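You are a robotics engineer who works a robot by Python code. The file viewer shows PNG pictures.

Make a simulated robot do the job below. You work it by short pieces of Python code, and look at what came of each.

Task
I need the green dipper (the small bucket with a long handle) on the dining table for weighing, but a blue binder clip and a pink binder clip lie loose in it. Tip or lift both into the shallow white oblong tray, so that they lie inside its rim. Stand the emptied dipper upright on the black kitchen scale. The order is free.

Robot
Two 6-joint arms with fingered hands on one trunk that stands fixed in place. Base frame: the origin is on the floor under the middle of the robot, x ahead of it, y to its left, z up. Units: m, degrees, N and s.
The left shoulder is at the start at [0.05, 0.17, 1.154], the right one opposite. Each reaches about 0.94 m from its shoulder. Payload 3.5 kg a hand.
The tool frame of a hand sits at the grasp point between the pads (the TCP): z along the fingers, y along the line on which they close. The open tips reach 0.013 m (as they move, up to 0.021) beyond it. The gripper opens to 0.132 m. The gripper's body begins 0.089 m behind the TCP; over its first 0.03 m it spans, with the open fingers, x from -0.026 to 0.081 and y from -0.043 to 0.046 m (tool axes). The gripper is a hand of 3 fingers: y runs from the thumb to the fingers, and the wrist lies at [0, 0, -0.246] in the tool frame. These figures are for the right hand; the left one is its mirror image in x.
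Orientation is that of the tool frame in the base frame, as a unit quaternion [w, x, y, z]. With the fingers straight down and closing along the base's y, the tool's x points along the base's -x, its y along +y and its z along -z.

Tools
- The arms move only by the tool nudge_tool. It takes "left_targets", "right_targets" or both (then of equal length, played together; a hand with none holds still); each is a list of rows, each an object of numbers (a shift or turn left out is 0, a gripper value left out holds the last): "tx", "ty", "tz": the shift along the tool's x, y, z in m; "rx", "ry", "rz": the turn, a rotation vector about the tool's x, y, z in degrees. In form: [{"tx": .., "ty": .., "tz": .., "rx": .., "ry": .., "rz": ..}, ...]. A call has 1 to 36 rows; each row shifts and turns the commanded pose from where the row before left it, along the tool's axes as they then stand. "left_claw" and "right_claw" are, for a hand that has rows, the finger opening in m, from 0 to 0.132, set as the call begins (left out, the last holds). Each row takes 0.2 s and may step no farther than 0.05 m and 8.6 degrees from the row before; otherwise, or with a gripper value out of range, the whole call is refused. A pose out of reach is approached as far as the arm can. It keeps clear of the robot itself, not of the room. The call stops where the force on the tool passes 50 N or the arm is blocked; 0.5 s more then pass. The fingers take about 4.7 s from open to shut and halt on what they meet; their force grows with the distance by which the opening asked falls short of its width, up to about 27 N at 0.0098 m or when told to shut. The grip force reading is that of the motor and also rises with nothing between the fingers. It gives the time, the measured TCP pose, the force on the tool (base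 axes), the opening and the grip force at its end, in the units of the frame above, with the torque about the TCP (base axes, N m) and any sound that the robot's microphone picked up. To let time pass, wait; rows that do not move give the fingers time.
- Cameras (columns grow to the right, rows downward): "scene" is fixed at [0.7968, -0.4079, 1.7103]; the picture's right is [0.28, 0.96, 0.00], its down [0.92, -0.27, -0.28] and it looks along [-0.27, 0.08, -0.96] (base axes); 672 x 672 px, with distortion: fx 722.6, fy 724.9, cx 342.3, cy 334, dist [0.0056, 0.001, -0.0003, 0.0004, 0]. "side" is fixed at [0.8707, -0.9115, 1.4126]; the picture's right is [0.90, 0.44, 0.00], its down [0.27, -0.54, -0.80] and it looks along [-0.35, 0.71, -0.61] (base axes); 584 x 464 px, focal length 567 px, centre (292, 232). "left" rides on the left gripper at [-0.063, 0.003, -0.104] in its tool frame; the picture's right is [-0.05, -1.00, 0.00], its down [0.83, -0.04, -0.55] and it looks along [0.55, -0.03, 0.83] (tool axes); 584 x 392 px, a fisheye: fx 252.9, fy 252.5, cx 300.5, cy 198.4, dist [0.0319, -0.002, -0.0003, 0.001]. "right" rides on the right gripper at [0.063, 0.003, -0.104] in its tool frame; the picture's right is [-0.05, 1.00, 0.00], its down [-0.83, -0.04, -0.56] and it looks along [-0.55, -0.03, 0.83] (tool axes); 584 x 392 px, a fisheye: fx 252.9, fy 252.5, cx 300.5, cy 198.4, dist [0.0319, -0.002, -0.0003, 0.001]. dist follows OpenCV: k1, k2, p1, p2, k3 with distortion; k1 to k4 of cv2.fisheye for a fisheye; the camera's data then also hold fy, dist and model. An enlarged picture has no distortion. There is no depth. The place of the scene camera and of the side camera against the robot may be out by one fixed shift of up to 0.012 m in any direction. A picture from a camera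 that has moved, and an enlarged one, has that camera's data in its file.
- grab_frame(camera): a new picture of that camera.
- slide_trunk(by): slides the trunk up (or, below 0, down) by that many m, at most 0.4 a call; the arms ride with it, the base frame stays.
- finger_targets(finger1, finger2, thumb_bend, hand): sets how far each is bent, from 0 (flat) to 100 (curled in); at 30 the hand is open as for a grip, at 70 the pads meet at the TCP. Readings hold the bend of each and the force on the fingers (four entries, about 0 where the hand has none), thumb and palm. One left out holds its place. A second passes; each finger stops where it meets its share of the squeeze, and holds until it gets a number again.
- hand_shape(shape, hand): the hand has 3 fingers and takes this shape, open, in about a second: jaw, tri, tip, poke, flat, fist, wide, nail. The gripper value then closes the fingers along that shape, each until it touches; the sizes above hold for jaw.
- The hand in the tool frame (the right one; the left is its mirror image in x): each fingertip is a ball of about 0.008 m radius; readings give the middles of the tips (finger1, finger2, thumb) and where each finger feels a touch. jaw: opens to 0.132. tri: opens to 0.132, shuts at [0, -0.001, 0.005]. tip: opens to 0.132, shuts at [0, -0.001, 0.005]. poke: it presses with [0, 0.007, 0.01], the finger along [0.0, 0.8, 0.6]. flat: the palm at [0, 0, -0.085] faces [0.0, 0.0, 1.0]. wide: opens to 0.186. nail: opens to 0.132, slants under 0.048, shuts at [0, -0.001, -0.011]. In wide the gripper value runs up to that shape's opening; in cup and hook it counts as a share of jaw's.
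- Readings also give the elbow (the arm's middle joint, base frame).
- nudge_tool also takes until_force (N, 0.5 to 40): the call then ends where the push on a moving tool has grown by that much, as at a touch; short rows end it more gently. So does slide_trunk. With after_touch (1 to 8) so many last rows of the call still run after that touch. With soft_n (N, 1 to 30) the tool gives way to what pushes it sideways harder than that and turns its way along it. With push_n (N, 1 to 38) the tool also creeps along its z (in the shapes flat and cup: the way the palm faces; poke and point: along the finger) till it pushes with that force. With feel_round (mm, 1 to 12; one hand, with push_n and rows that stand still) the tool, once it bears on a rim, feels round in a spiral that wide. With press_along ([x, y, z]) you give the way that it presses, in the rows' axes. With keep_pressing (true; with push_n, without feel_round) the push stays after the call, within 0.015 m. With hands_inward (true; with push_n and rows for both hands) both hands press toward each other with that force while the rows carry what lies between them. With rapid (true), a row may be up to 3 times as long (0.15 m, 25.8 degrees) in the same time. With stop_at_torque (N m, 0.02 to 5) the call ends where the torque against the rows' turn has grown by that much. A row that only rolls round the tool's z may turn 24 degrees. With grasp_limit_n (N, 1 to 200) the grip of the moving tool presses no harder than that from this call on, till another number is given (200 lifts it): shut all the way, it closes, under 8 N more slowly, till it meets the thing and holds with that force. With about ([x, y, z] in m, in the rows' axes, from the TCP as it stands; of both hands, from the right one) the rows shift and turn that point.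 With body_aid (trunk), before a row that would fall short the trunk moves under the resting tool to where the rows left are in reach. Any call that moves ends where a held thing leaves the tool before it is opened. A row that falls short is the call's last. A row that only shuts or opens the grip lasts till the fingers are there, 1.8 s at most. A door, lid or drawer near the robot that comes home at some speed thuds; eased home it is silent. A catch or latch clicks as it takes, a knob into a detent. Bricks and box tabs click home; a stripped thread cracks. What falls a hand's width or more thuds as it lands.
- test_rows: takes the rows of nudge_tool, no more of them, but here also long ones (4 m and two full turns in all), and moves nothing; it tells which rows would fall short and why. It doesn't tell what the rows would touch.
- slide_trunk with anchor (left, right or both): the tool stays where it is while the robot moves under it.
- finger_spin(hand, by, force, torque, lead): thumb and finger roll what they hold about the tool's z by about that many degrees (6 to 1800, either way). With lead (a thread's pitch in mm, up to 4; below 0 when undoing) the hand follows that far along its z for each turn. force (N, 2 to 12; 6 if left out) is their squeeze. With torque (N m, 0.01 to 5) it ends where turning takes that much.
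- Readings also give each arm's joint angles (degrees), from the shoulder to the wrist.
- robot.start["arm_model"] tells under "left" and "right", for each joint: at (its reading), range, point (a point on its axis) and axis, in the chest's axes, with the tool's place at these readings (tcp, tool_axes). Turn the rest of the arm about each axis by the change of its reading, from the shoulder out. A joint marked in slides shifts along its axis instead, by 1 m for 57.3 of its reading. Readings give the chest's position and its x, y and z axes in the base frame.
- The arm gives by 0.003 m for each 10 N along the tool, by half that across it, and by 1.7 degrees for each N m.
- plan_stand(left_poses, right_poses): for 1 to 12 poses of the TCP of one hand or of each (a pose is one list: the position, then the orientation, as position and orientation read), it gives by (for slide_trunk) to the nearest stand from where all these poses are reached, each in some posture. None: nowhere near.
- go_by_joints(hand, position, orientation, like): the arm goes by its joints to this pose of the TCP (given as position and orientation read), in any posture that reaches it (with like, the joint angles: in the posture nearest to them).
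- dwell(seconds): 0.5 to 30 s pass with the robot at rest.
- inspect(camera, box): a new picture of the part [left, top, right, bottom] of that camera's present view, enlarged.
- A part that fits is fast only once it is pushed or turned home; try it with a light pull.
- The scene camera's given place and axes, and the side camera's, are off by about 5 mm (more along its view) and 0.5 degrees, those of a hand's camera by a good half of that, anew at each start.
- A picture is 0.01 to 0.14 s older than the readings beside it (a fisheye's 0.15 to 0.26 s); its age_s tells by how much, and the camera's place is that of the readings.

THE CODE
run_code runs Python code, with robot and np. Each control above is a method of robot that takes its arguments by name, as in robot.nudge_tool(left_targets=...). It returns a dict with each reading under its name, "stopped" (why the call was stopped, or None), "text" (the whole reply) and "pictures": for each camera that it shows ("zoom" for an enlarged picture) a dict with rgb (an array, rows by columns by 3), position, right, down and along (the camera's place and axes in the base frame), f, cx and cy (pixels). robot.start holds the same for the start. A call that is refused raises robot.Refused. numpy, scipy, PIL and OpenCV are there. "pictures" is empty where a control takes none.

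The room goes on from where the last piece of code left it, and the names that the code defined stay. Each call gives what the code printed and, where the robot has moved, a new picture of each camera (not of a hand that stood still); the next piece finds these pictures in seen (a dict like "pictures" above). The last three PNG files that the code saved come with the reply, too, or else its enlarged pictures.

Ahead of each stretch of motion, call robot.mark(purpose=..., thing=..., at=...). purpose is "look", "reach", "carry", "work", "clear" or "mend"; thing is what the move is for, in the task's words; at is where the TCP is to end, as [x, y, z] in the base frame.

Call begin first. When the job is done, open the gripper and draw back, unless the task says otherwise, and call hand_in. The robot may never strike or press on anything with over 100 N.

Request:
begin()

```text
The code runs in /workdir/runs/start0.
t: 0.0
left_position: [0.6147, -0.1161, 1.1171]
left_orientation: [0.0, 0.0, 1.0, 0.0]
left_contact_force: [-1.2, -0.4, 1.2]
left_ft_torque: [0.05, -0.02, -0.02]
left_width: 0.1319
left_grip_force: 0.0
left_shape: jaw
left_bend: [30.0, 30.0, 30.0]
left_finger forces: [0.0, 0.0, 0.0, 0.0, 0.1, 0.0]
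left_fingertips: [[-0.0122, 0.0739, 0.0052], [0.0127, 0.0744, 0.0048], [-0.0002, -0.0759, 0.0044]]
left_joint angles: [-26.9, 108.4, 0.0, 14.1, 0.0, -108.4, 116.9]
left_elbow: [0.5296, -0.0715, 1.3337]
right_position: [0.4124, -0.5167, 1.1009]
right_orientation: [0.0, 0.0, 1.0, 0.0]
right_contact_force: [-0.5, 0.0, -0.1]
right_ft_torque: [0.03, 0.0, -0.02]
right_width: 0.132
right_grip_force: 0.0
right_shape: jaw
right_bend: [30.0, 30.0, 30.0]
right_finger forces: [0.0, 0.1, 0.0, 0.0, 0.0, 0.0]
right_fingertips: [[0.0123, 0.0741, 0.005], [-0.0128, 0.0745, 0.0046], [-0.0003, -0.0749, 0.0039]]
right_joint angles: [43.8, 111.3, 0.0, 6.7, 0.0, -111.3, -133.9]
right_elbow: [0.3458, -0.4515, 1.3112]
trunk travel left (down, up): [-0.639, 0.071]
chest position: [0.0002, -0.001, 1.1529]
chest axes: [[1.0, 0.0004, -0.0001], [-0.0004, 1.0, 0.0007], [0.0001, -0.0007, 1.0]]
at 0 s; pictures: scene, right, left, side
```

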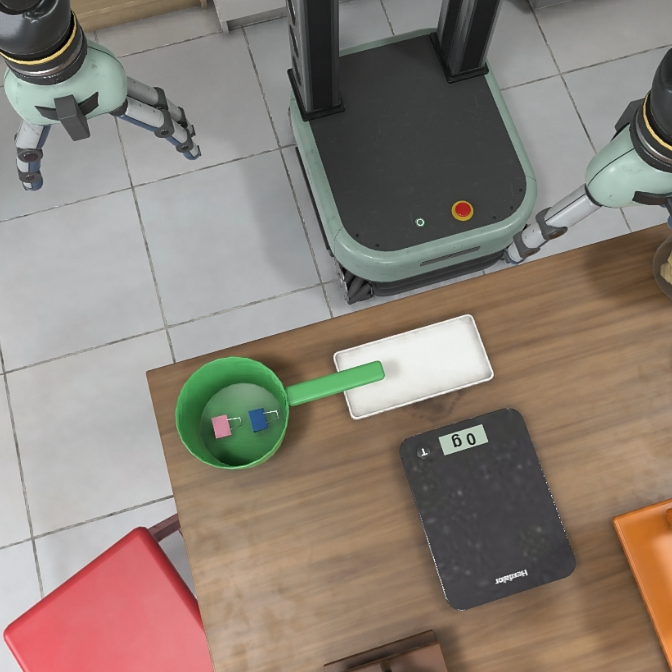

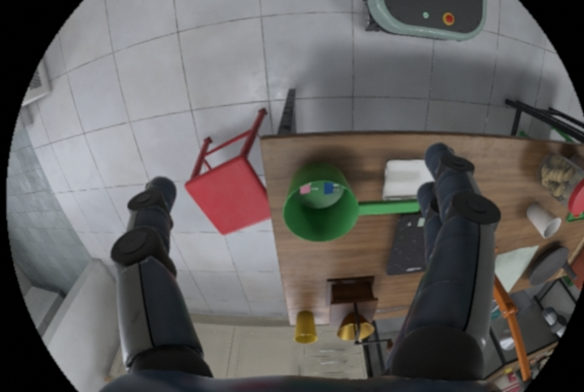

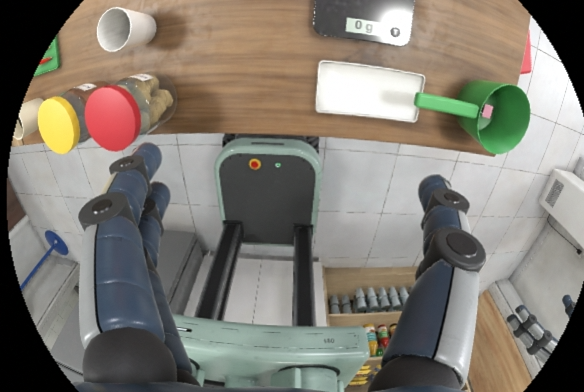

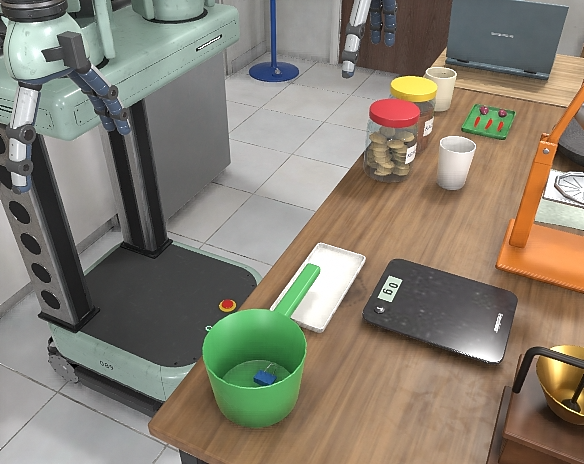

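```python
import json, cv2
from PIL import Image
S=robot.start
print(S.keys())
print(S['arm_model'])
for k,p in S['pictures'].items():
    print(k,{a:(b if a!='rgb' else b.shape) for a,b in p.items()})
Z={}
Z['sc1']=robot.inspect(camera='scene',box=[160,290,400,490])['pictures']['zoom']
Z['sd1']=robot.inspect(camera='side',box=[180,230,400,440])['pictures']['zoom']
Z['sc2']=robot.inspect(camera='scene',box=[310,290,610,630])['pictures']['zoom']
for k,p in Z.items():
    print(k,{a:(b if a!='rgb' else b.shape) for a,b in p.items()})
```

```text
dict_keys(['stopped', 'text', 't', 'left_position', 'left_orientation', 'left_contact_force', 'left_ft_torque', 'left_width', 'left_grip_force', 'left_shape', 'left_bend', 'left_finger forces', 'left_fingertips', 'left_joint angles', 'left_elbow', 'right_position', 'right_orientation', 'right_contact_force', 'right_ft_torque', 'right_width', 'right_grip_force', 'right_shape', 'right_bend', 'right_finger forces', 'right_fingertips', 'right_joint angles', 'right_elbow', 'trunk travel left (down, up)', 'chest position', 'chest axes', 'pictures', 'arm_model'])
{'left': {'at': [-26.85, 108.43, 0.01, 14.09, -0.02, -108.41, 116.85], 'range': [[-107.0, 107.0], [38.0, 138.0], [0.0, 0.0], [0.0, 16.0], [-164.0, 164.0], [-115.0, 115.0], [-172.0, 172.0]], 'point': [[0.0499, 0.1707, -0.1294], [0.0499, 0.1708, 0.0006], [0.3038, 0.0423, 0.0955], [0.5289, -0.0715, 0.1797], [0.5289, -0.0715, 0.1797], [0.6135, -0.1144, 0.2114], [0.6135, -0.1144, 0.1464]], 'axis': [[-0.0001, 0.0007, 1.0], [-0.4517, -0.8922, 0.0006], [0.0, 0.0, 0.0], [0.8464, -0.4283, 0.3165], [-0.8464, 0.4283, -0.3165], [-0.4516, -0.8922, 0.0003], [-0.0005, 0.0006, 1.0]], 'slides': [False, False, False, True, False, False, False], 'tcp': [0.6136, -0.1145, -0.035], 'tool_axes': [[-1.0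, -0.0001, -0.0005], [-0.0001, 1.0, -0.0006], [0.0005, -0.0006, -1.0]]}, 'right': {'at': [43.84, 111.35, 0.0, 6.71, 0.0, -111.35, -133.86], 'range': [[-107.0, 107.0], [38.0, 138.0], [0.0, 0.0], [0.0, 16.0], [-164.0, 164.0], [-115.0, 115.0], [-172.0, 172.0]], 'point': [[0.0499, -0.1693, -0.1292], [0.0499, -0.1692, 0.0008], [0.2515, -0.3626, 0.1102], [0.3436, -0.4511, 0.1602], [0.3436, -0.4511, 0.1602], [0.4108, -0.5156, 0.1967], [0.4108, -0.5156, 0.1317]], 'axis': [[0.0001, -0.0007, -1.0], [-0.6926, -0.7213, 0.0005], [0.0, 0.0, 0.0], [0.6718, -0.6448, 0.3645], [0.6718, -0.6448, 0.3645], [-0.6926, -0.7213, 0.0005], [0.0, -0.0008, -1.0]], 'slides': [False, False, False, True, False, False, False], 'tcp': [0.4108, -0.5158, -0.0497], 'tool_axes': [[-1.0, -0.0004, 0.0], [-0.0004, 1.0, -0.0008], [0.0, -0.0008, -1.0]]}}
scene {'position': array([ 0.7968, -0.4079,  1.7103]), 'right': array([0.2847, 0.9586, 0.    ]), 'down': array([ 0.9192, -0.273 , -0.2839]), 'along': array([-0.2722,  0.0808, -0.9588]), 'f': 722.6, 'cx': 342.3, 'cy': 334.0, 'fy': 724.9, 'dist': array([ 0.0056,  0.001 , -0.0003,  0.0004,  0.    ]), 'model': 'radial', 'age_s': 0.029, 'rgb': (672, 672, 3)}
right {'position': array([ 0.3485, -0.5135,  1.2052]), 'right': array([5.110e-02, 9.987e-01, 7.000e-04]), 'down': array([ 0.8313, -0.0429,  0.5542]), 'along': array([ 0.5535, -0.0277, -0.8324]), 'f': 252.9, 'cx': 300.5, 'cy': 198.4, 'fy': 252.5, 'dist': array([ 0.0319, -0.002 , -0.0003,  0.001 ]), 'model': 'fisheye', 'age_s': 0.196, 'rgb': (392, 584, 3)}
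left {'position': array([ 0.6769, -0.1116,  1.2212]), 'right': array([ 0.0524, -0.9986, -0.    ]), 'down': array([-0.8309, -0.0437,  0.5547]), 'along': array([-0.5539, -0.029 , -0.8321]), 'f': 252.9, 'cx': 300.5, 'cy': 198.4, 'fy': 252.5, 'dist': array([ 0.0319, -0.002 , -0.0003,  0.001 ]), 'model': 'fisheye', 'age_s': 0.183, 'rgb': (392, 584, 3)}
side {'position': array([ 0.8707, -0.9115,  1.4126]), 'right': array([0.8965, 0.443 , 0.    ]), 'down': array([ 0.2685, -0.5433, -0.7954]), 'along': array([-0.3524,  0.7131, -0.606 ]), 'f': 567.0, 'cx': 292.0, 'cy': 232.0, 'age_s': 0.019, 'rgb': (464, 584, 3)}
sc1 {'position': array([ 0.7968, -0.4079,  1.7103]), 'right': array([0.2847, 0.9586, 0.    ]), 'down': array([ 0.9192, -0.273 , -0.2839]), 'along': array([-0.2722,  0.0808, -0.9588]), 'f': 2023.5, 'cx': 510.3, 'cy': 179.6, 'age_s': 0.029, 'rgb': (672, 672, 3)}
sd1 {'position': array([ 0.8707, -0.9115,  1.4126]), 'right': array([0.8965, 0.443 , 0.    ]), 'down': array([ 0.2685, -0.5433, -0.7954]), 'along': array([-0.3524,  0.7131, -0.606 ]), 'f': 1252.9, 'cx': 296.4, 'cy': 4.4, 'age_s': 0.019, 'rgb': (464, 584, 3)}
sc2 {'position': array([ 0.7968, -0.4079,  1.7103]), 'right': array([0.2847, 0.9586, 0.    ]), 'down': array([ 0.9192, -0.273 , -0.2839]), 'along': array([-0.2722,  0.0808, -0.9588]), 'f': 1433.3, 'cx': 102.9, 'cy': 86.9, 'age_s': 0.029, 'rgb': (672, 672, 3)}
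at 0 s; pictures: 002_zoom.png, 003_zoom.png, 004_zoom.png
```

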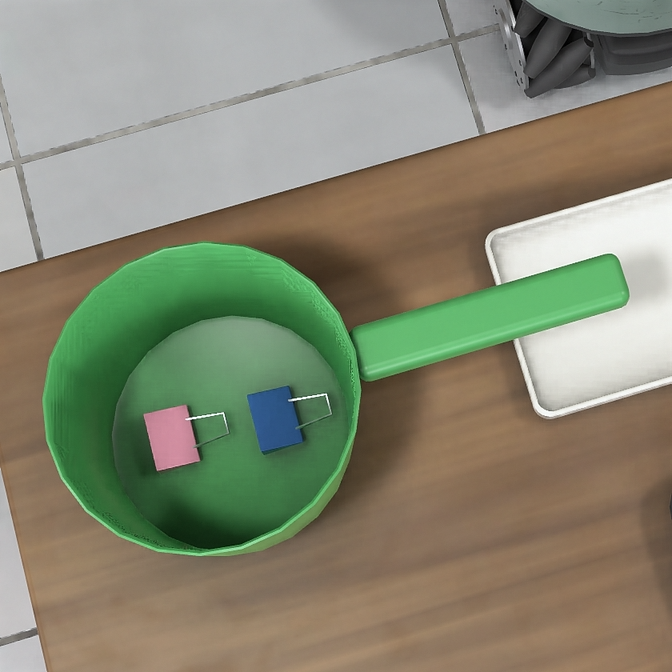

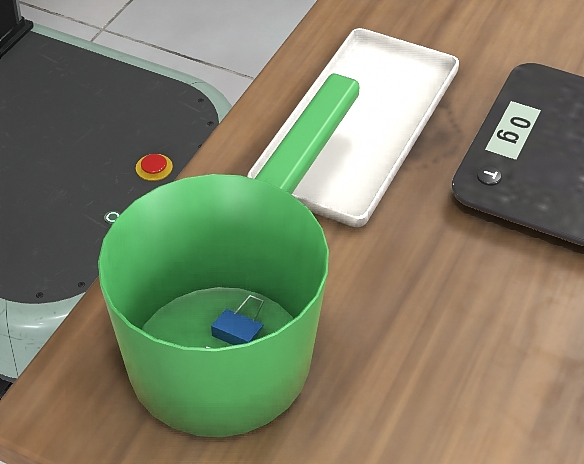

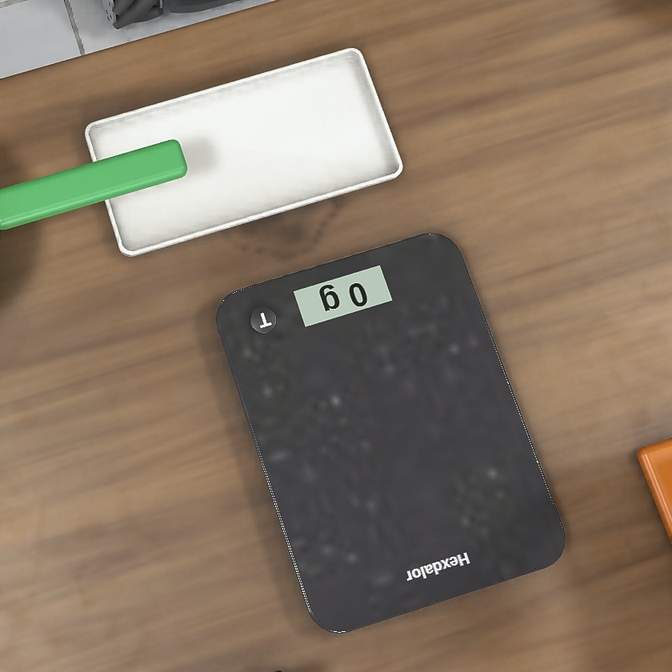

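```python
from scipy.spatial.transform import Rotation as Rot
from scipy.optimize import least_squares
np.set_printoptions(precision=4,suppress=True,linewidth=160)
P0=S['pictures']
def Kof(p): return np.array([[p['f'],0,p['cx']],[0,p.get('fy',p['f']),p['cy']],[0,0,1.]])
def ray(p,uv):
    uv=np.array(uv,float).reshape(1,1,2)
    if p.get('model')=='fisheye': n=cv2.fisheye.undistortPoints(uv,Kof(p),np.array(p['dist']).reshape(4,1))[0,0]
    elif 'dist' in p: n=cv2.undistortPoints(uv,Kof(p),np.array(p['dist']))[0,0]
    else: n=np.array([(uv[0,0,0]-p['cx'])/p['f'],(uv[0,0,1]-p['cy'])/p['f']])
    d=n[0]*p['right']+n[1]*p['down']+p['along']
    return np.array(p['position']),d/np.linalg.norm(d)
def proj(p,X):
    X=np.atleast_2d(X)-p['position']
    C=np.stack([X@p['right'],X@p['down'],X@p['along']],1)
    if p.get('model')=='fisheye':
        r=np.hypot(C[:,0],C[:,1]); th=np.arctan2(r,C[:,2]); k=p['dist']
        td=th*(1+k[0]*th**2+k[1]*th**4+k[2]*th**6+k[3]*th**8)
        return np.stack([p['cx']+p['f']*td*C[:,0]/r,p['cy']+p['fy']*td*C[:,1]/r],1)
    d=np.array(p.get('dist',np.zeros(5)),float)
    return cv2.projectPoints(C.reshape(-1,1,3),np.zeros(3),np.zeros(3),Kof(p),d)[0][:,0]
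def onz(p,uv,z):
    o,d=ray(p,uv); return o+d*(z-o[2])/d[2]
def tri(*obs):
    A=np.zeros((3,3));b=np.zeros(3);R=[]
    for p,uv in obs:
        o,d=ray(p,uv);M=np.eye(3)-np.outer(d,d);A+=M;b+=M@o;R.append((o,M))
    X=np.linalg.solve(A,b)
    return X,[round(float(np.linalg.norm(M@(X-o))),4) for o,M in R]
print('tray corners')
print(tri((Z['sc2'],(357,48)),(Z['sd1'],(356,28))))
print(tri((Z['sc2'],(402,175)),(Z['sd1'],(459,57))))
print(tri((Z['sc2'],(126,255)),(Z['sd1'],(363,223))))
print('T',tri((Z['sc2'],(264,320)),(Z['sd1'],(490,175))))
print('disp',tri((Z['sc2'],(294,291)),(Z['sd1'],(485,149))),tri((Z['sc2'],(381,266)),(Z['sd1'],(511,101))),tri((Z['sc2'],(392,300)),(Z['sd1'],(541,108))),tri((Z['sc2'],(305,327)),(Z['sd1'],(516,159))))
print('handle tip',tri((Z['sc1'],(620,278)),(Z['sd1'],(345,77))))
print('blue',tri((Z['sc1'],(274,420)),(Z['sd1'],(237,322))))
for k in ['right','left']:
    Image.fromarray(P0[k]['rgb']).resize((1752,1176),Image.BICUBIC).save(f'{k}0.png')
Z['sd2']=robot.inspect(camera='side',box=[340,230,540,390])['pictures']['zoom']
Image.fromarray(Z['sd2']['rgb']).resize((1168,928),Image.BICUBIC).save('sd2.png')
```

```text
tray corners
(array([ 0.5501, -0.1497,  0.7592]), [0.0, 0.0])
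(array([ 0.6438, -0.152 ,  0.7633]), [0.0014, 0.0014])
(array([ 0.6433, -0.3461,  0.7565]), [0.0002, 0.0002])
T (array([ 0.7112, -0.2728,  0.7679]), [0.0005, 0.0005])
disp (array([ 0.6987, -0.2477,  0.7667]), [0.0006, 0.0006]) (array([ 0.6989, -0.187 ,  0.7655]), [0.0009, 0.0009]) (array([ 0.7227, -0.1884,  0.769 ]), [0.0007, 0.0007]) (array([ 0.7229, -0.2486,  0.7677]), [0.0007, 0.0007])
handle tip (array([ 0.6074, -0.3015,  0.8434]), [0.0004, 0.0004])
blue (array([ 0.6099, -0.4684,  0.7672]), [0.0004, 0.0004])
at 0 s; pictures: right0.png, left0.png, sd2.png
```

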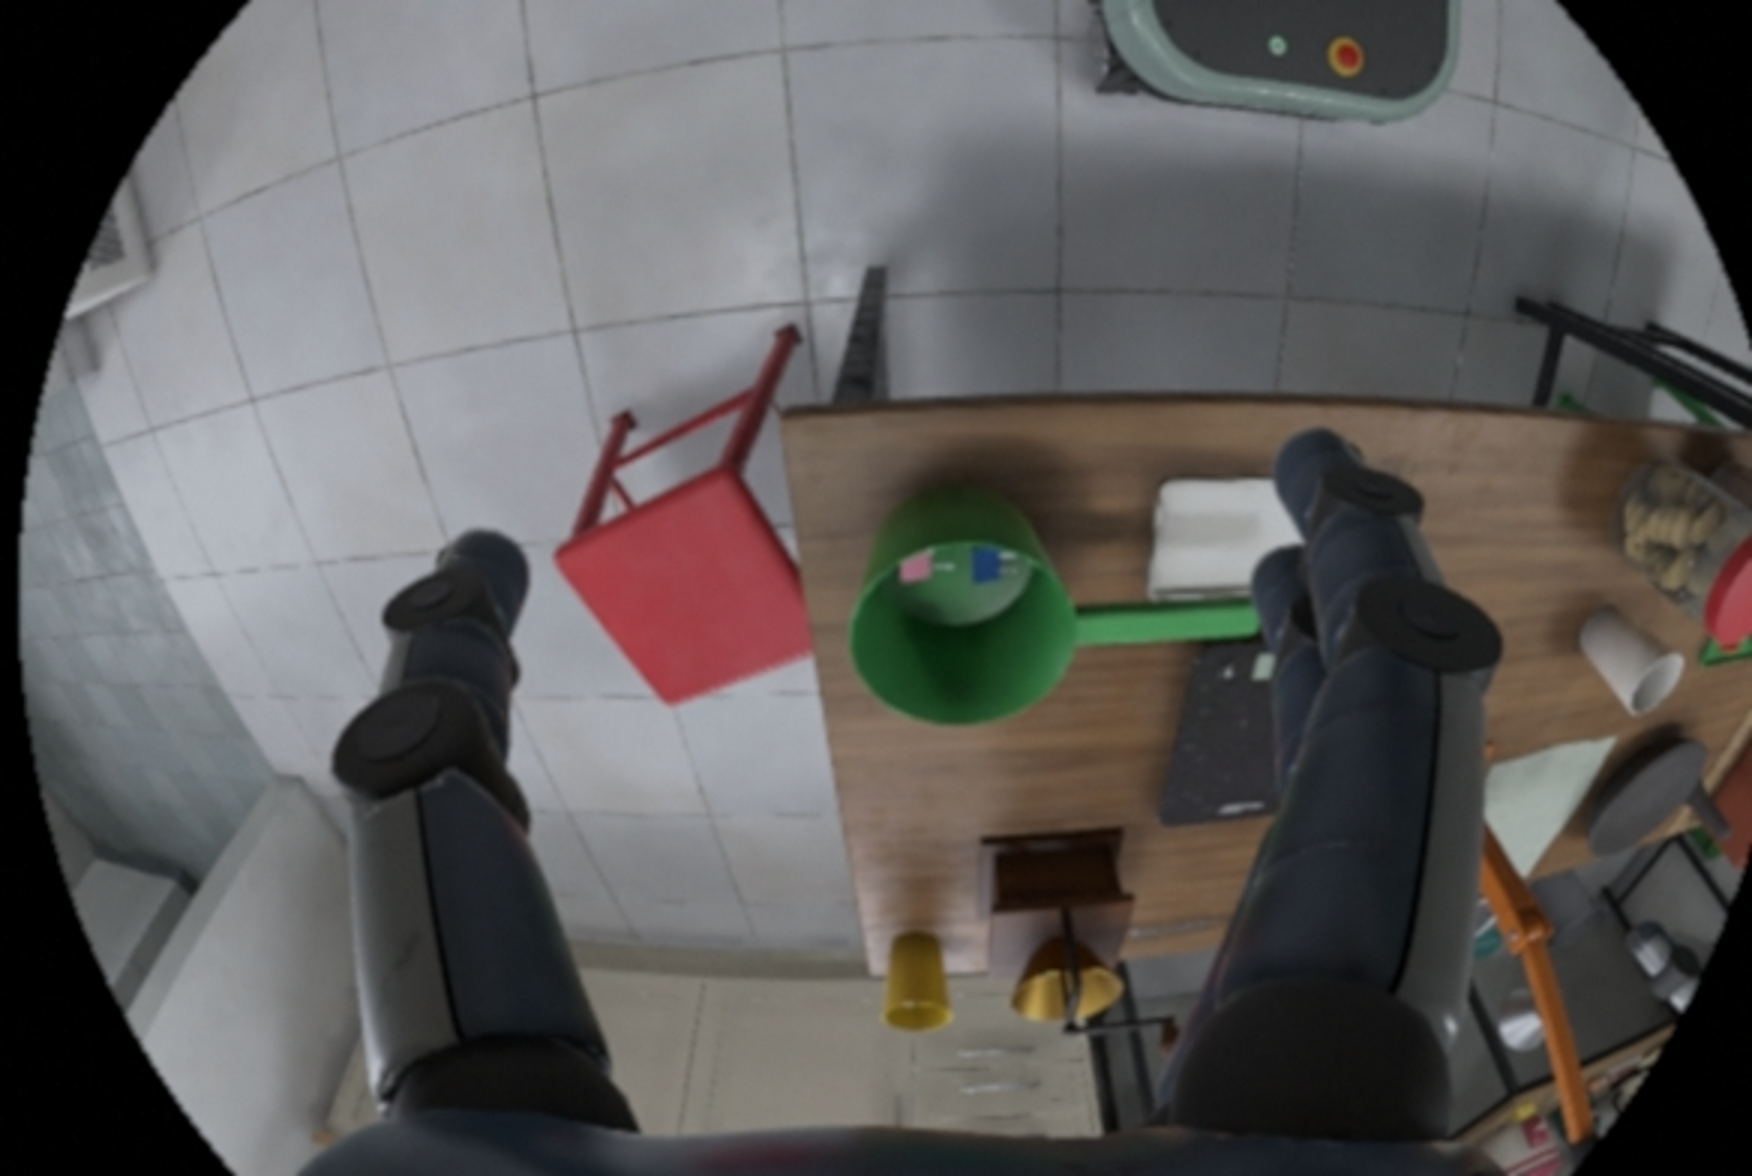

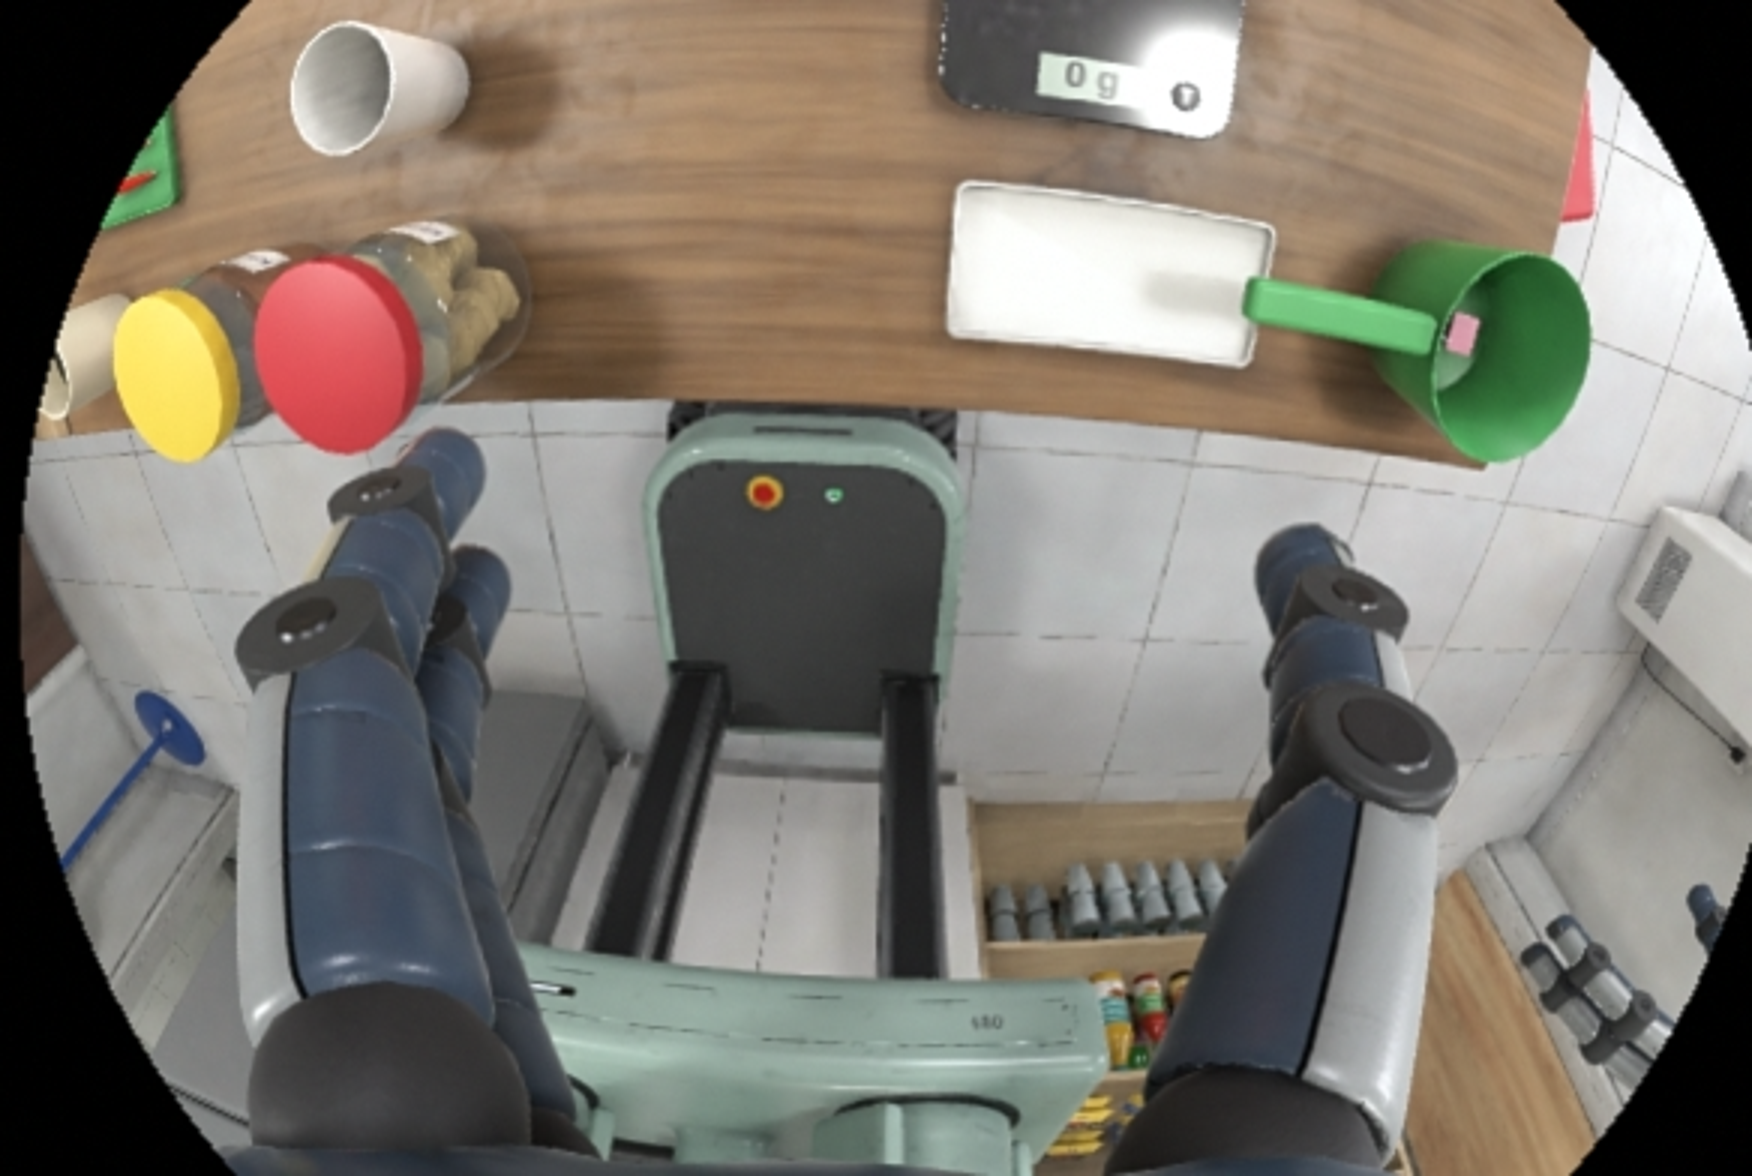

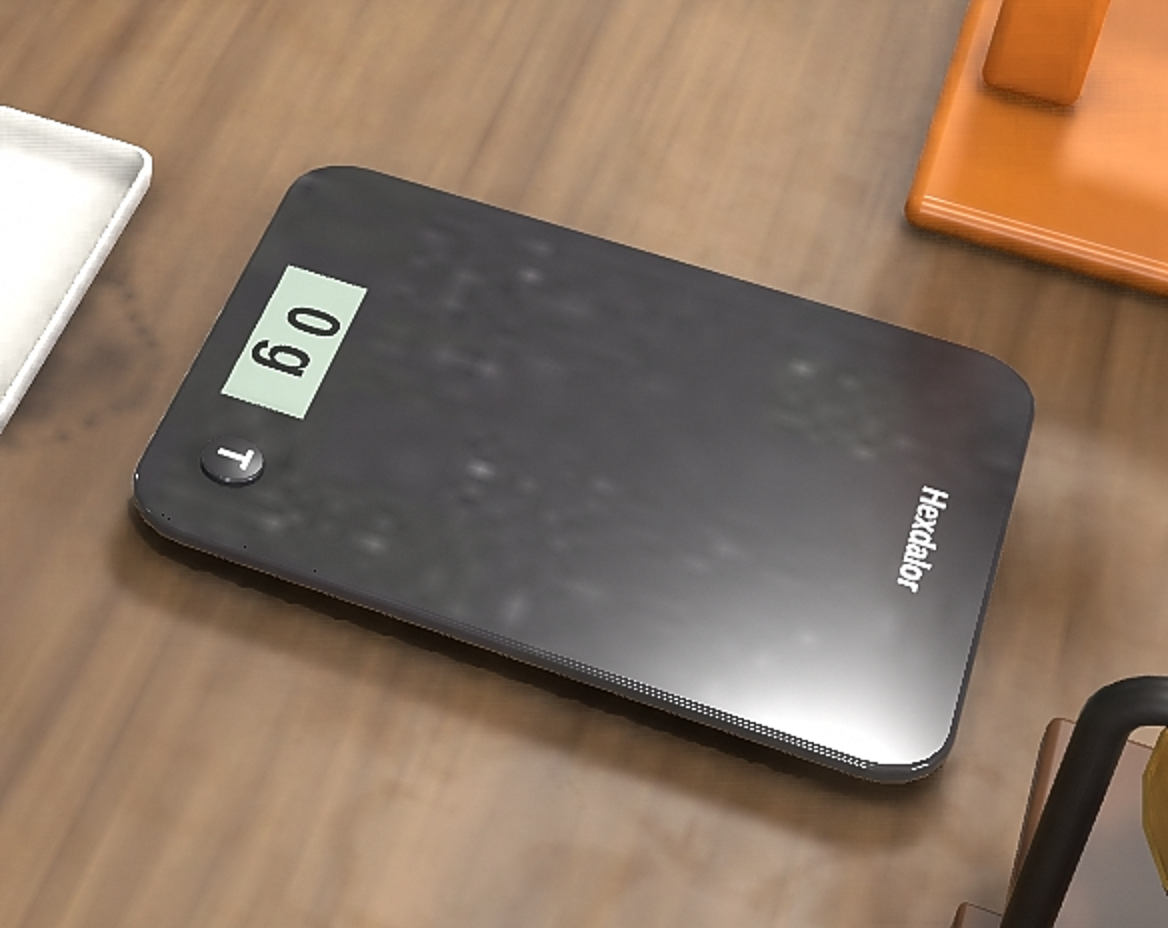

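```python
def f3(u,v): return ((u+0.5)/3-0.5,(v+0.5)/3-0.5)
L0,R0=P0['left'],P0['right']
print('table corner fixed',tri((P0['scene'],(146,371)),(P0['side'],(149,424))))
print('table corner hands',tri((L0,f3(1485,468)),(R0,f3(783,414))))
print('T hands',tri((L0,f3(1186,96)),(R0,f3(1228,672))))
print('pink hands',tri((L0,f3(1464,334)),(R0,f3(915,569))), tri((L0,f3(1464,334)),(R0,f3(915,569)),(Z['sc1'],(171,438))))
print('tray corner hands',tri((L0,f3(1249,366)),(R0,f3(1160,484))),tri((L0,f3(1274,227)),(R0,f3(1149,596))))
for nm,uv,z in [('tray far-left',(958,183),.76),('tray near-left',(950,336),.76),('far-right',(1274,227),.76),('near-right',(1249,366),.76),('T',(1186,96),.768),('htip',(1256,300),.843)]:
    print(nm,onz(L0,f3(*uv),z))
rim_sc=[(205,243),(160,247),(118,266),(75,305),(50,355),(43,400),(50,445),(82,508),(125,541),(165,553),(215,555),(262,541),(322,492),(350,440),(360,395),(352,340),(322,293),(285,262),(245,248)]
rim_sd=[(215,174),(175,180),(135,198),(108,228),(99,262),(108,298),(135,326),(170,345),(210,350),(250,344),(292,320),(320,285),(328,250),(318,220),(290,194),(250,177)]
def fitc(obs,z0):
    def res(q):
        return np.concatenate([[np.linalg.norm(onz(p,uv,q[2])[:2]-q[:2])-q[3] for uv in pts] for p,pts in obs])
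    r=least_squares(res,[0.61,-0.49,z0,0.06]);return r.x,np.abs(r.fun).max()
print('rim',fitc([(Z['sc1'],rim_sc),(Z['sd1'],rim_sd)],0.85))
rimR=[f3(*u) for u in [(960,541),(900,556),(862,590),(850,635),(870,685),(915,715),(960,723),(1010,712),(1055,680),(1077,625),(1060,580),(1015,549)]]
rimL=[f3(*u) for u in [(1530,252),(1490,265),(1455,305),(1435,360),(1436,410),(1460,450),(1495,461),(1540,443),(1575,395),(1590,335),(1580,288),(1558,261)]]
print('rim hands',fitc([(R0,rimR),(L0,rimL)],0.85))
fl_sc=[(235,316),(190,323),(150,346),(122,385),(112,430),(120,470),(280,324),(320,350)]
fl_sd=[(220,287),(190,293),(160,310),(143,328),(260,294),(285,308)]
print('floor',fitc([(Z['sc1'],fl_sc),(Z['sd1'],fl_sd)],0.76))
Z['h1']=robot.inspect(camera='scene',box=[275,330,395,450])['pictures']['zoom']
Z['h2']=robot.inspect(camera='side',box=[250,250,350,330])['pictures']['zoom']
Z['c1']=robot.inspect(camera='scene',box=[185,365,297,477])['pictures']['zoom']
```

```text
table corner fixed (array([ 0.5012, -0.5974,  0.7532]), [0.002, 0.002])
table corner hands (array([ 0.5107, -0.5987,  0.7442]), [0.0005, 0.0005])
T hands (array([ 0.7267, -0.2722,  0.7648]), [0.0007, 0.0007])
pink hands (array([ 0.6182, -0.5169,  0.7626]), [0.0028, 0.0028]) (array([ 0.6127, -0.5157,  0.7685]), [0.0065, 0.0047, 0.0075])
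tray corner hands (array([ 0.5641, -0.3494,  0.7554]), [0.0019, 0.0019]) (array([ 0.6573, -0.3466,  0.7541]), [0.0004, 0.0004])
tray far-left [ 0.6571 -0.1445  0.76  ]
tray near-left [ 0.5631 -0.1467  0.76  ]
far-right [ 0.6573 -0.3434  0.76  ]
near-right [ 0.5639 -0.3458  0.76  ]
T [ 0.7259 -0.2705  0.768 ]
htip [ 0.6208 -0.2994  0.843 ]
rim (array([ 0.6079, -0.4902,  0.8521,  0.0674]), np.float64(0.002152308366512992))
rim hands (array([ 0.6198, -0.4909,  0.8459,  0.0678]), np.float64(0.0014013229475982186))
floor (array([ 0.6078, -0.4897,  0.7545,  0.0569]), np.float64(0.0016366698565386043))
at 0 s; pictures: 006_zoom.png, 007_zoom.png, 008_zoom.png
```

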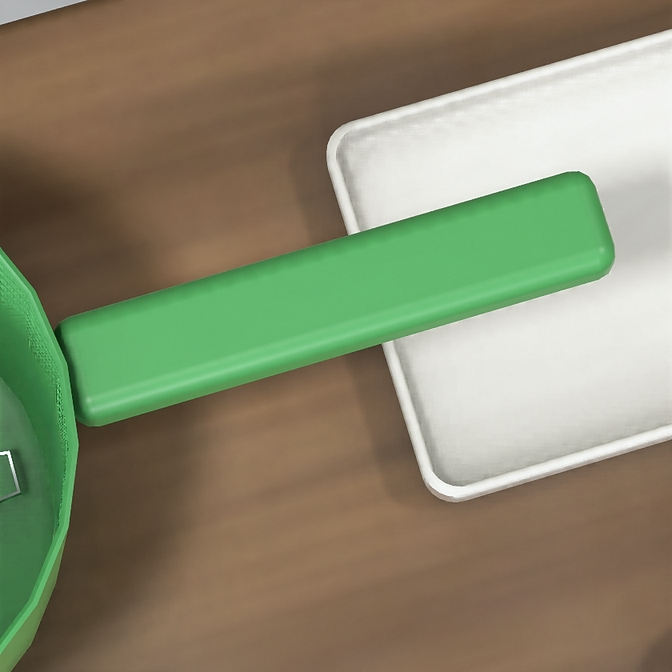

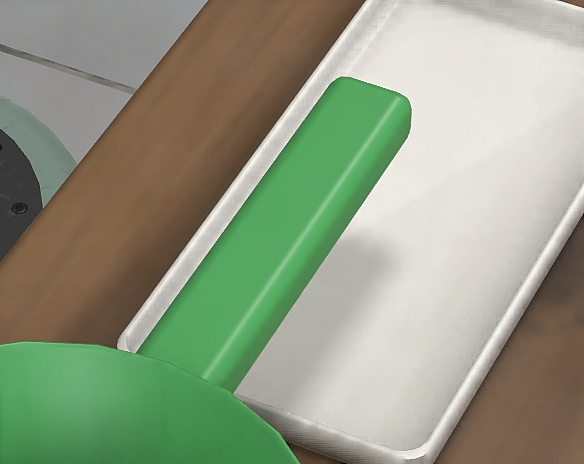

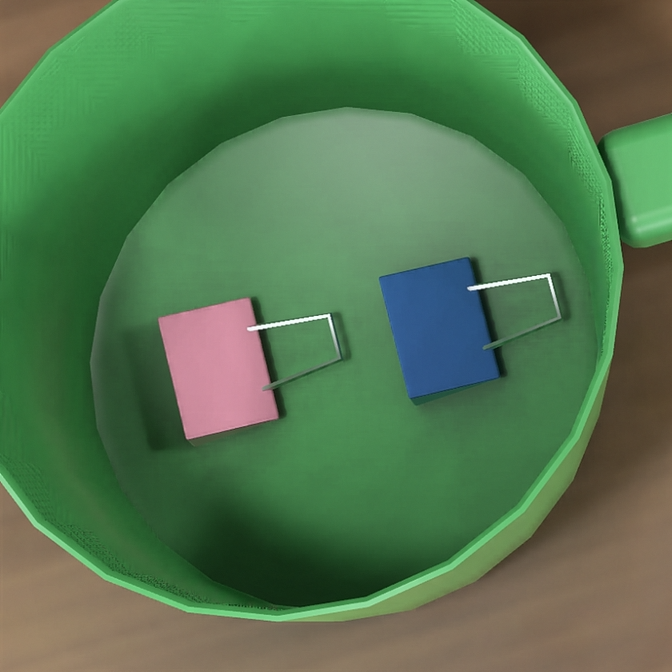

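```python
Z['f1']=robot.inspect(camera='scene',box=[0,0,220,220])['pictures']['zoom']
Z['f2']=robot.inspect(camera='side',box=[0,0,200,200])['pictures']['zoom']
Z['f3']=robot.inspect(camera='left',box=[400,70,500,140])['pictures']['zoom']
```

```text
at 0 s; pictures: 009_zoom.png, 010_zoom.png, 011_zoom.png
```

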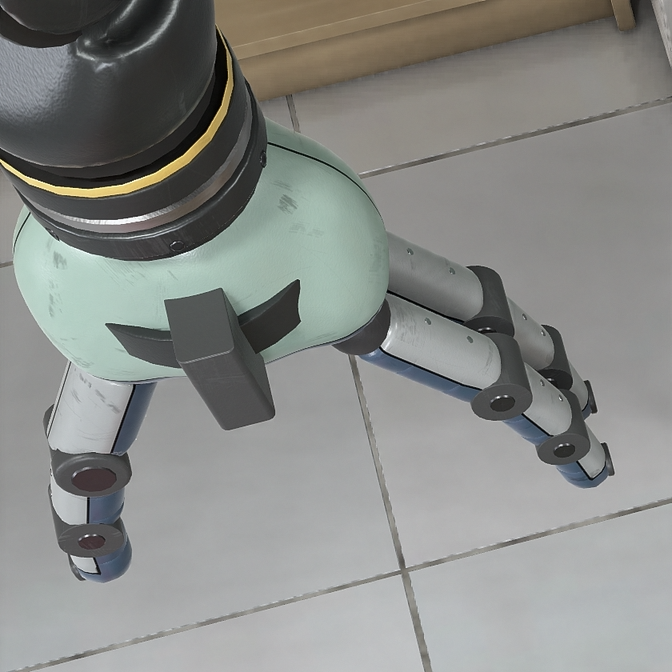

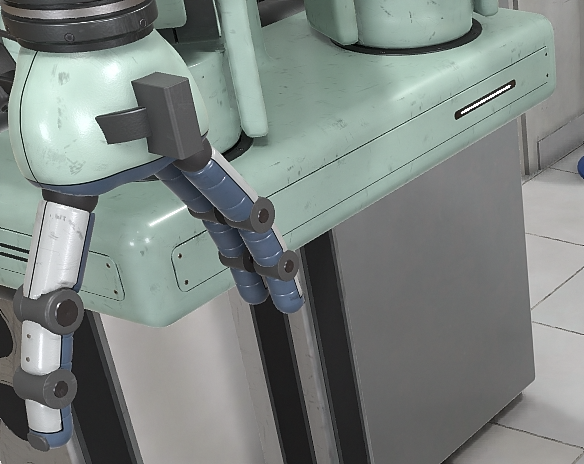

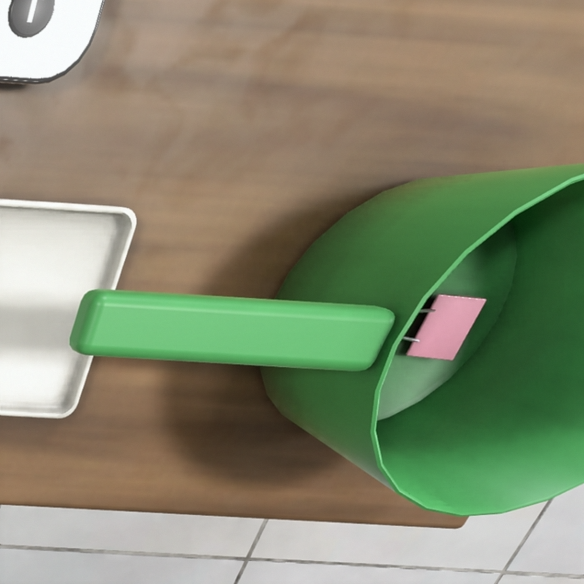

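```python
tcp0=np.array(S['right_position'])
for nm,a,b in [('f pip',(503,403),(263,215)),('f dip',(566,451),(289,267)),('f tip',(585,467),(288,297)),('t pip',(93,478),(67,315)),('t dip',(91,542),(62,389)),('t tip',(104,557),(50,430)),('f mcp',(362,330),(196,155))]:
    X,e=tri((Z['f1'],a),(Z['f2'],b));print(nm,X-tcp0,e)
# handle silhouette fit: rays tangent to a rounded box
sil=[(Z['h1'],[(100,307),(200,278),(300,249),(400,220),(500,191),(560,175),(603,205),(612,240),(590,282),(500,309),(400,338),(300,368),(200,397),(110,423)]),
     (Z['h2'],[(150,338),(200,267),(250,196),(300,124),(325,90),(360,80),(390,89),(411,115),(400,150),(350,223),(300,296),(250,369)])]
def sdbox(X,q):
    cx,zt,w,h,yend,yaw,sl=q; r=0.004
    d=X-np.array([cx,yend,zt])
    x=d[:,0]-yaw*d[:,1]; z=d[:,2]-sl*d[:,1]+h/2; y=d[:,1]+0.1
    a=np.abs(np.stack([x,y,z],1))-np.array([w/2-r,0.1-r,h/2-r])
    return np.linalg.norm(np.maximum(a,0),axis=1)+np.minimum(a.max(1),0)-r
def resh(q,sil):
    out=[]
    for p,pts in sil:
        for uv in pts:
            o,d=ray(p,uv); t0=(0.835-o[2])/d[2]; T=t0+np.linspace(-.05,.05,801)
            out.append(sdbox(o+T[:,None]*d,q).min())
    return np.array(out)
r=least_squares(resh,[0.607,0.843,0.024,0.015,-0.30,0,0],args=(sil,),diff_step=1e-4,x_scale=0.01);print(r.x,np.abs(r.fun).max())
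for uv in [(95,291),(385,308),(90,355),(360,371)]: print(onz(Z['f3'],uv,0.834))
# neighbours
print('orange corner',tri((P0['scene'],(614,520)),(P0['side'],(496,264))))
print('scale corners',[onz(Z['sc2'],uv,0.767) for uv in [(210,294),(453,225),(573,560),(318,638)]])
print('grinder corner',onz(P0['scene'],(433,630),0.76))
Z['t1']=robot.inspect(camera='side',box=[280,270,370,342])['pictures']['zoom']
Z['t2']=robot.inspect(camera='left',box=[300,40,440,140])['pictures']['zoom']
```

```text
f pip [0.0055 0.0596 0.0484] [0.0021, 0.0021]
f dip [0.0046 0.0713 0.0155] [0.002, 0.002]
f tip [-0.0019  0.0741 -0.0046] [0.0012, 0.0012]
t pip [-0.0037 -0.0573  0.0474] [0.0031, 0.0031]
t dip [-0.0037 -0.0706  0.0175] [0.0027, 0.0027]
t tip [-0.0131 -0.075  -0.0044] [0.0016, 0.0016]
f mcp [-0.0005  0.0316  0.0875] [0.0023, 0.0023]
[ 0.6067  0.8438  0.0239  0.0144 -0.2987  0.0066  0.0341] 0.00039640795659106817
[ 0.6309 -0.3012  0.834 ]
[ 0.6309 -0.4224  0.834 ]
[ 0.6066 -0.3077  0.834 ]
[ 0.6063 -0.4249  0.834 ]
orange corner (array([ 0.8587, -0.0668,  0.7599]), [0.0028, 0.0028])
scale corners [array([ 0.6854, -0.3013,  0.767 ]), array([ 0.6877, -0.1318,  0.767 ]), array([ 0.9085, -0.1345,  0.767 ]), array([ 0.9063, -0.3022,  0.767 ])]
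grinder corner [ 0.9193 -0.3287  0.76  ]
at 0 s; pictures: 012_zoom.png, 013_zoom.png
```

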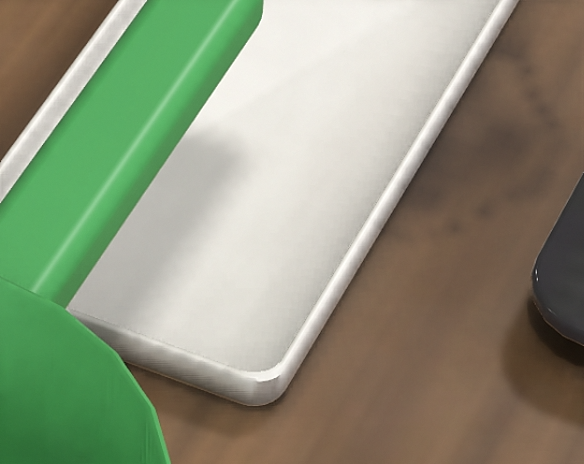

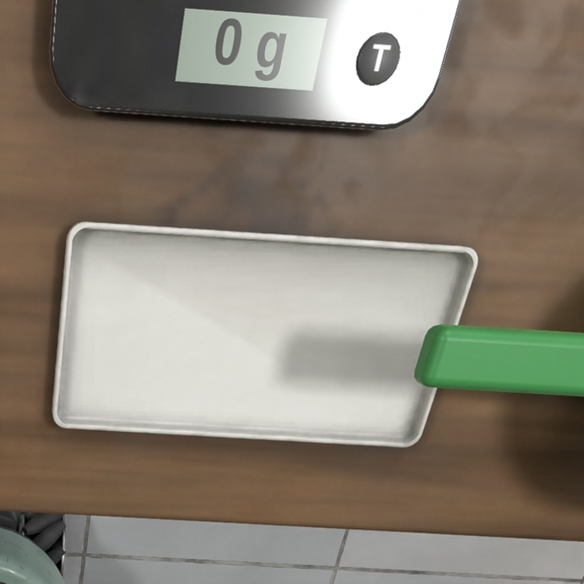

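```python
def q2R(q): return Rot.from_quat([q[1],q[2],q[3],q[0]])
def R2q(R): q=R.as_quat(); return [float(q[3]),float(q[0]),float(q[1]),float(q[2])]
def rows_from(poses,start):
    p,R=start; rows=[]
    for p2,R2 in poses:
        t=R.inv().apply(np.array(p2)-p); rv=(R.inv()*R2).as_rotvec(degrees=True)
        rows.append(dict(zip(['tx','ty','tz','rx','ry','rz'],map(float,[*t,*rv])))); p,R=np.array(p2),R2
    return rows
def maxstep(rows): return max(np.linalg.norm([r['tx'],r['ty'],r['tz']]) for r in rows),max(np.linalg.norm([r['rx'],r['ry'],r['rz']]) for r in rows)
AM=S['arm_model']['right']; chest=np.array(S['chest position'])
def fk(j,dz=0):
    p=np.array(AM['tcp']);R=Rot.from_matrix(np.array(AM['tool_axes']).T)
    for i in range(6,-1,-1):
        ax=np.array(AM['axis'][i]);d=j[i]-AM['at'][i]
        if not ax.any(): continue
        if AM['slides'][i]: p=p+ax*d/57.3
        else:
            r=Rot.from_rotvec(ax*np.radians(d));o=np.array(AM['point'][i]);p=o+r.apply(p-o);R=r*R
    return p+chest+[0,0,dz],R
def ik(p,R,j0,dz=0):
    def res(x):
        a,B=fk(np.insert(x,2,0),dz);return np.r_[(a-p)*5,(R.inv()*B).as_rotvec()]
    r=least_squares(res,np.delete(j0,2));return np.insert(r.x,2,0)
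cmd=(np.array(S['right_position']),q2R(S['right_orientation']))
Rz=lambda a:Rot.from_euler('z',a,degrees=True); Ry=lambda a:Rot.from_euler('y',a,degrees=True); Rx=lambda a:Rot.from_euler('x',a,degrees=True)
RA=Rot.from_matrix(np.array([[0,1,0],[0,0,1],[1,0,0]]).T)   # fingers on top
RB=Rot.from_matrix(np.array([[0,-1,0],[0,0,-1],[1,0,0]]).T) # thumb on top
ss=lambda s:s*s*(3-2*s)
def slerp(A,B,s): return A*Rot.from_rotvec((A.inv()*B).as_rotvec()*s)
for nm,RG in [('A',RA),('B',RB)]:
    pre=np.array([0.565,-0.39,0.83])
    poses=[(cmd[0]+(pre-cmd[0])*s,slerp(cmd[1],RG,s)) for s in np.linspace(0,1,17)[1:]]
    j=np.array(S['right_joint angles'])
    for p,R in poses:
        j=ik(p,R,j);print(nm,np.round(j,1),p-R.apply([0,0,.246]))
    print(robot.test_rows(right_targets=rows_from(poses,cmd))['text'])
```

```text
A [  45.3  109.2    0.     6.4    6.5 -109.  -128.9] [ 0.4027 -0.5266  1.3286]
A [  46.9  107.1    0.     5.9   12.8 -106.2 -124.5] [ 0.3919 -0.5348  1.3074]
A [  48.3  104.7    0.     5.3   18.8 -102.9 -120.7] [ 0.3804 -0.5411  1.2836]
A [  49.7  101.9    0.     4.7   24.7  -99.1 -117.5] [ 0.3686 -0.5451  1.2572]
A [  50.9   98.7    0.     4.1   30.4  -94.9 -115. ] [ 0.3567 -0.5466  1.2284]
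A [  51.9   95.2    0.     3.4   36.2  -90.3 -113.1] [ 0.3452 -0.5456  1.1973]
A [  52.6   91.3    0.     2.7   42.   -85.4 -112.1] [ 0.3344 -0.5419  1.1642]
A [  53.1   87.     0.     2.1   48.1  -80.3 -111.9] [ 0.3247 -0.5353  1.1294]
A [  53.2   82.2    0.     1.6   54.7  -75.1 -112.6] [ 0.3164 -0.526   1.0933]
A [  53.    77.2    0.     1.2   62.   -70.  -114.5] [ 0.3098 -0.5139  1.056 ]
A [  52.2   71.9    0.     1.    70.4  -65.2 -117.5] [ 0.3052 -0.4991  1.0181]
A [  51.    66.5    0.     1.    79.9  -61.  -121.7] [ 0.3028 -0.4817  0.9797]
A [  49.1   61.1    0.     1.2   90.9  -57.8 -127. ] [ 0.3029 -0.4619  0.9414]
A [  46.6   56.     0.     1.6  103.1  -55.7 -133.1] [ 0.3055 -0.4398  0.9034]
A [  43.3   51.2    0.     2.2  116.2  -55.  -139.6] [ 0.3109 -0.4158  0.8662]
A [  39.3   47.     0.     3.1  129.9  -55.5 -145.8] [ 0.319 -0.39   0.83 ]
right hand would fall short: row 14, 15, 16 (row 14: the arm would meet the robot's body; short by 0.02 m and 7.0 degrees; the last pose is in reach with the trunk moved by -0.6 m; with body_aid the robot looks for a place from which the rows are in reach)
right fingertips at the last pose, as now bent (base frame): [[0.568, -0.378, 0.906], [0.568, -0.402, 0.906], [0.567, -0.39, 0.757]]
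B [  42.3  110.2    0.     5.    -0.  -104.1 -136.6] [ 0.4027 -0.4909  1.3286]
B [  41.   108.8    0.     3.3    0.1  -96.6 -139.6] [ 0.3919 -0.4669  1.3074]
B [  39.8  106.8    0.     1.6    0.4  -88.5 -142.8] [ 0.3804 -0.4448  1.2836]
B [  38.7  104.3    0.     0.     1.1  -79.9 -146.2] [ 0.3686 -0.425   1.2572]
B [  37.8  100.9    0.    -1.5    2.1  -70.6 -150.1] [ 0.3567 -0.4076  1.2284]
B [  37.    96.7    0.    -2.8    3.8  -60.5 -154.7] [ 0.3452 -0.3928  1.1973]
B [  36.5   91.7    0.    -3.8    6.6  -49.8 -160.6] [ 0.3344 -0.3807  1.1642]
B [  36.2   85.9    0.    -4.5   11.6  -38.7 -169. ] [ 0.3247 -0.3714  1.1294]
B [  36.2   79.6    0.    -4.9   21.5  -28.  -182.6] [ 0.3164 -0.3648  1.0933]
B [  36.3   73.1    0.    -4.8   43.1  -19.4 -208.1] [ 0.3098 -0.3611  1.056 ]
B [  36.7   66.9    0.    -4.3   80.4  -17.  -249.9] [ 0.3052 -0.3601  1.0181]
B [  37.2   61.2    0.    -3.4  109.9  -22.2 -284. ] [ 0.3028 -0.3616  0.9797]
B [  37.7   56.3    0.    -2.1  123.1  -30.6 -302.3] [ 0.3029 -0.3656  0.9414]
B [  38.3   52.4    0.    -0.6  128.3  -39.3 -312.9] [ 0.3055 -0.3719  0.9034]
B [  38.8   49.3    0.     1.2  130.   -47.7 -320.2] [ 0.3109 -0.3801  0.8662]
B [  39.3   47.     0.     3.1  129.9  -55.5 -325.8] [ 0.319 -0.39   0.83 ]
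right hand would fall short: row 5, 6, 7, 8, 9, 10, 11, 12, 13, 14, 15, 16 (row 5: joint 3 at its end (1 is at the shoulder); short by 0.021 m and 8.0 degrees; the last pose is in reach with the trunk moved by -0.6 m; with body_aid the robot looks for a place from which the rows are in reach)
right fingertips at the last pose, as now bent (base frame): [[0.568, -0.402, 0.758], [0.568, -0.378, 0.758], [0.567, -0.39, 0.907]]
at 0 s; pictures: scene, side
```

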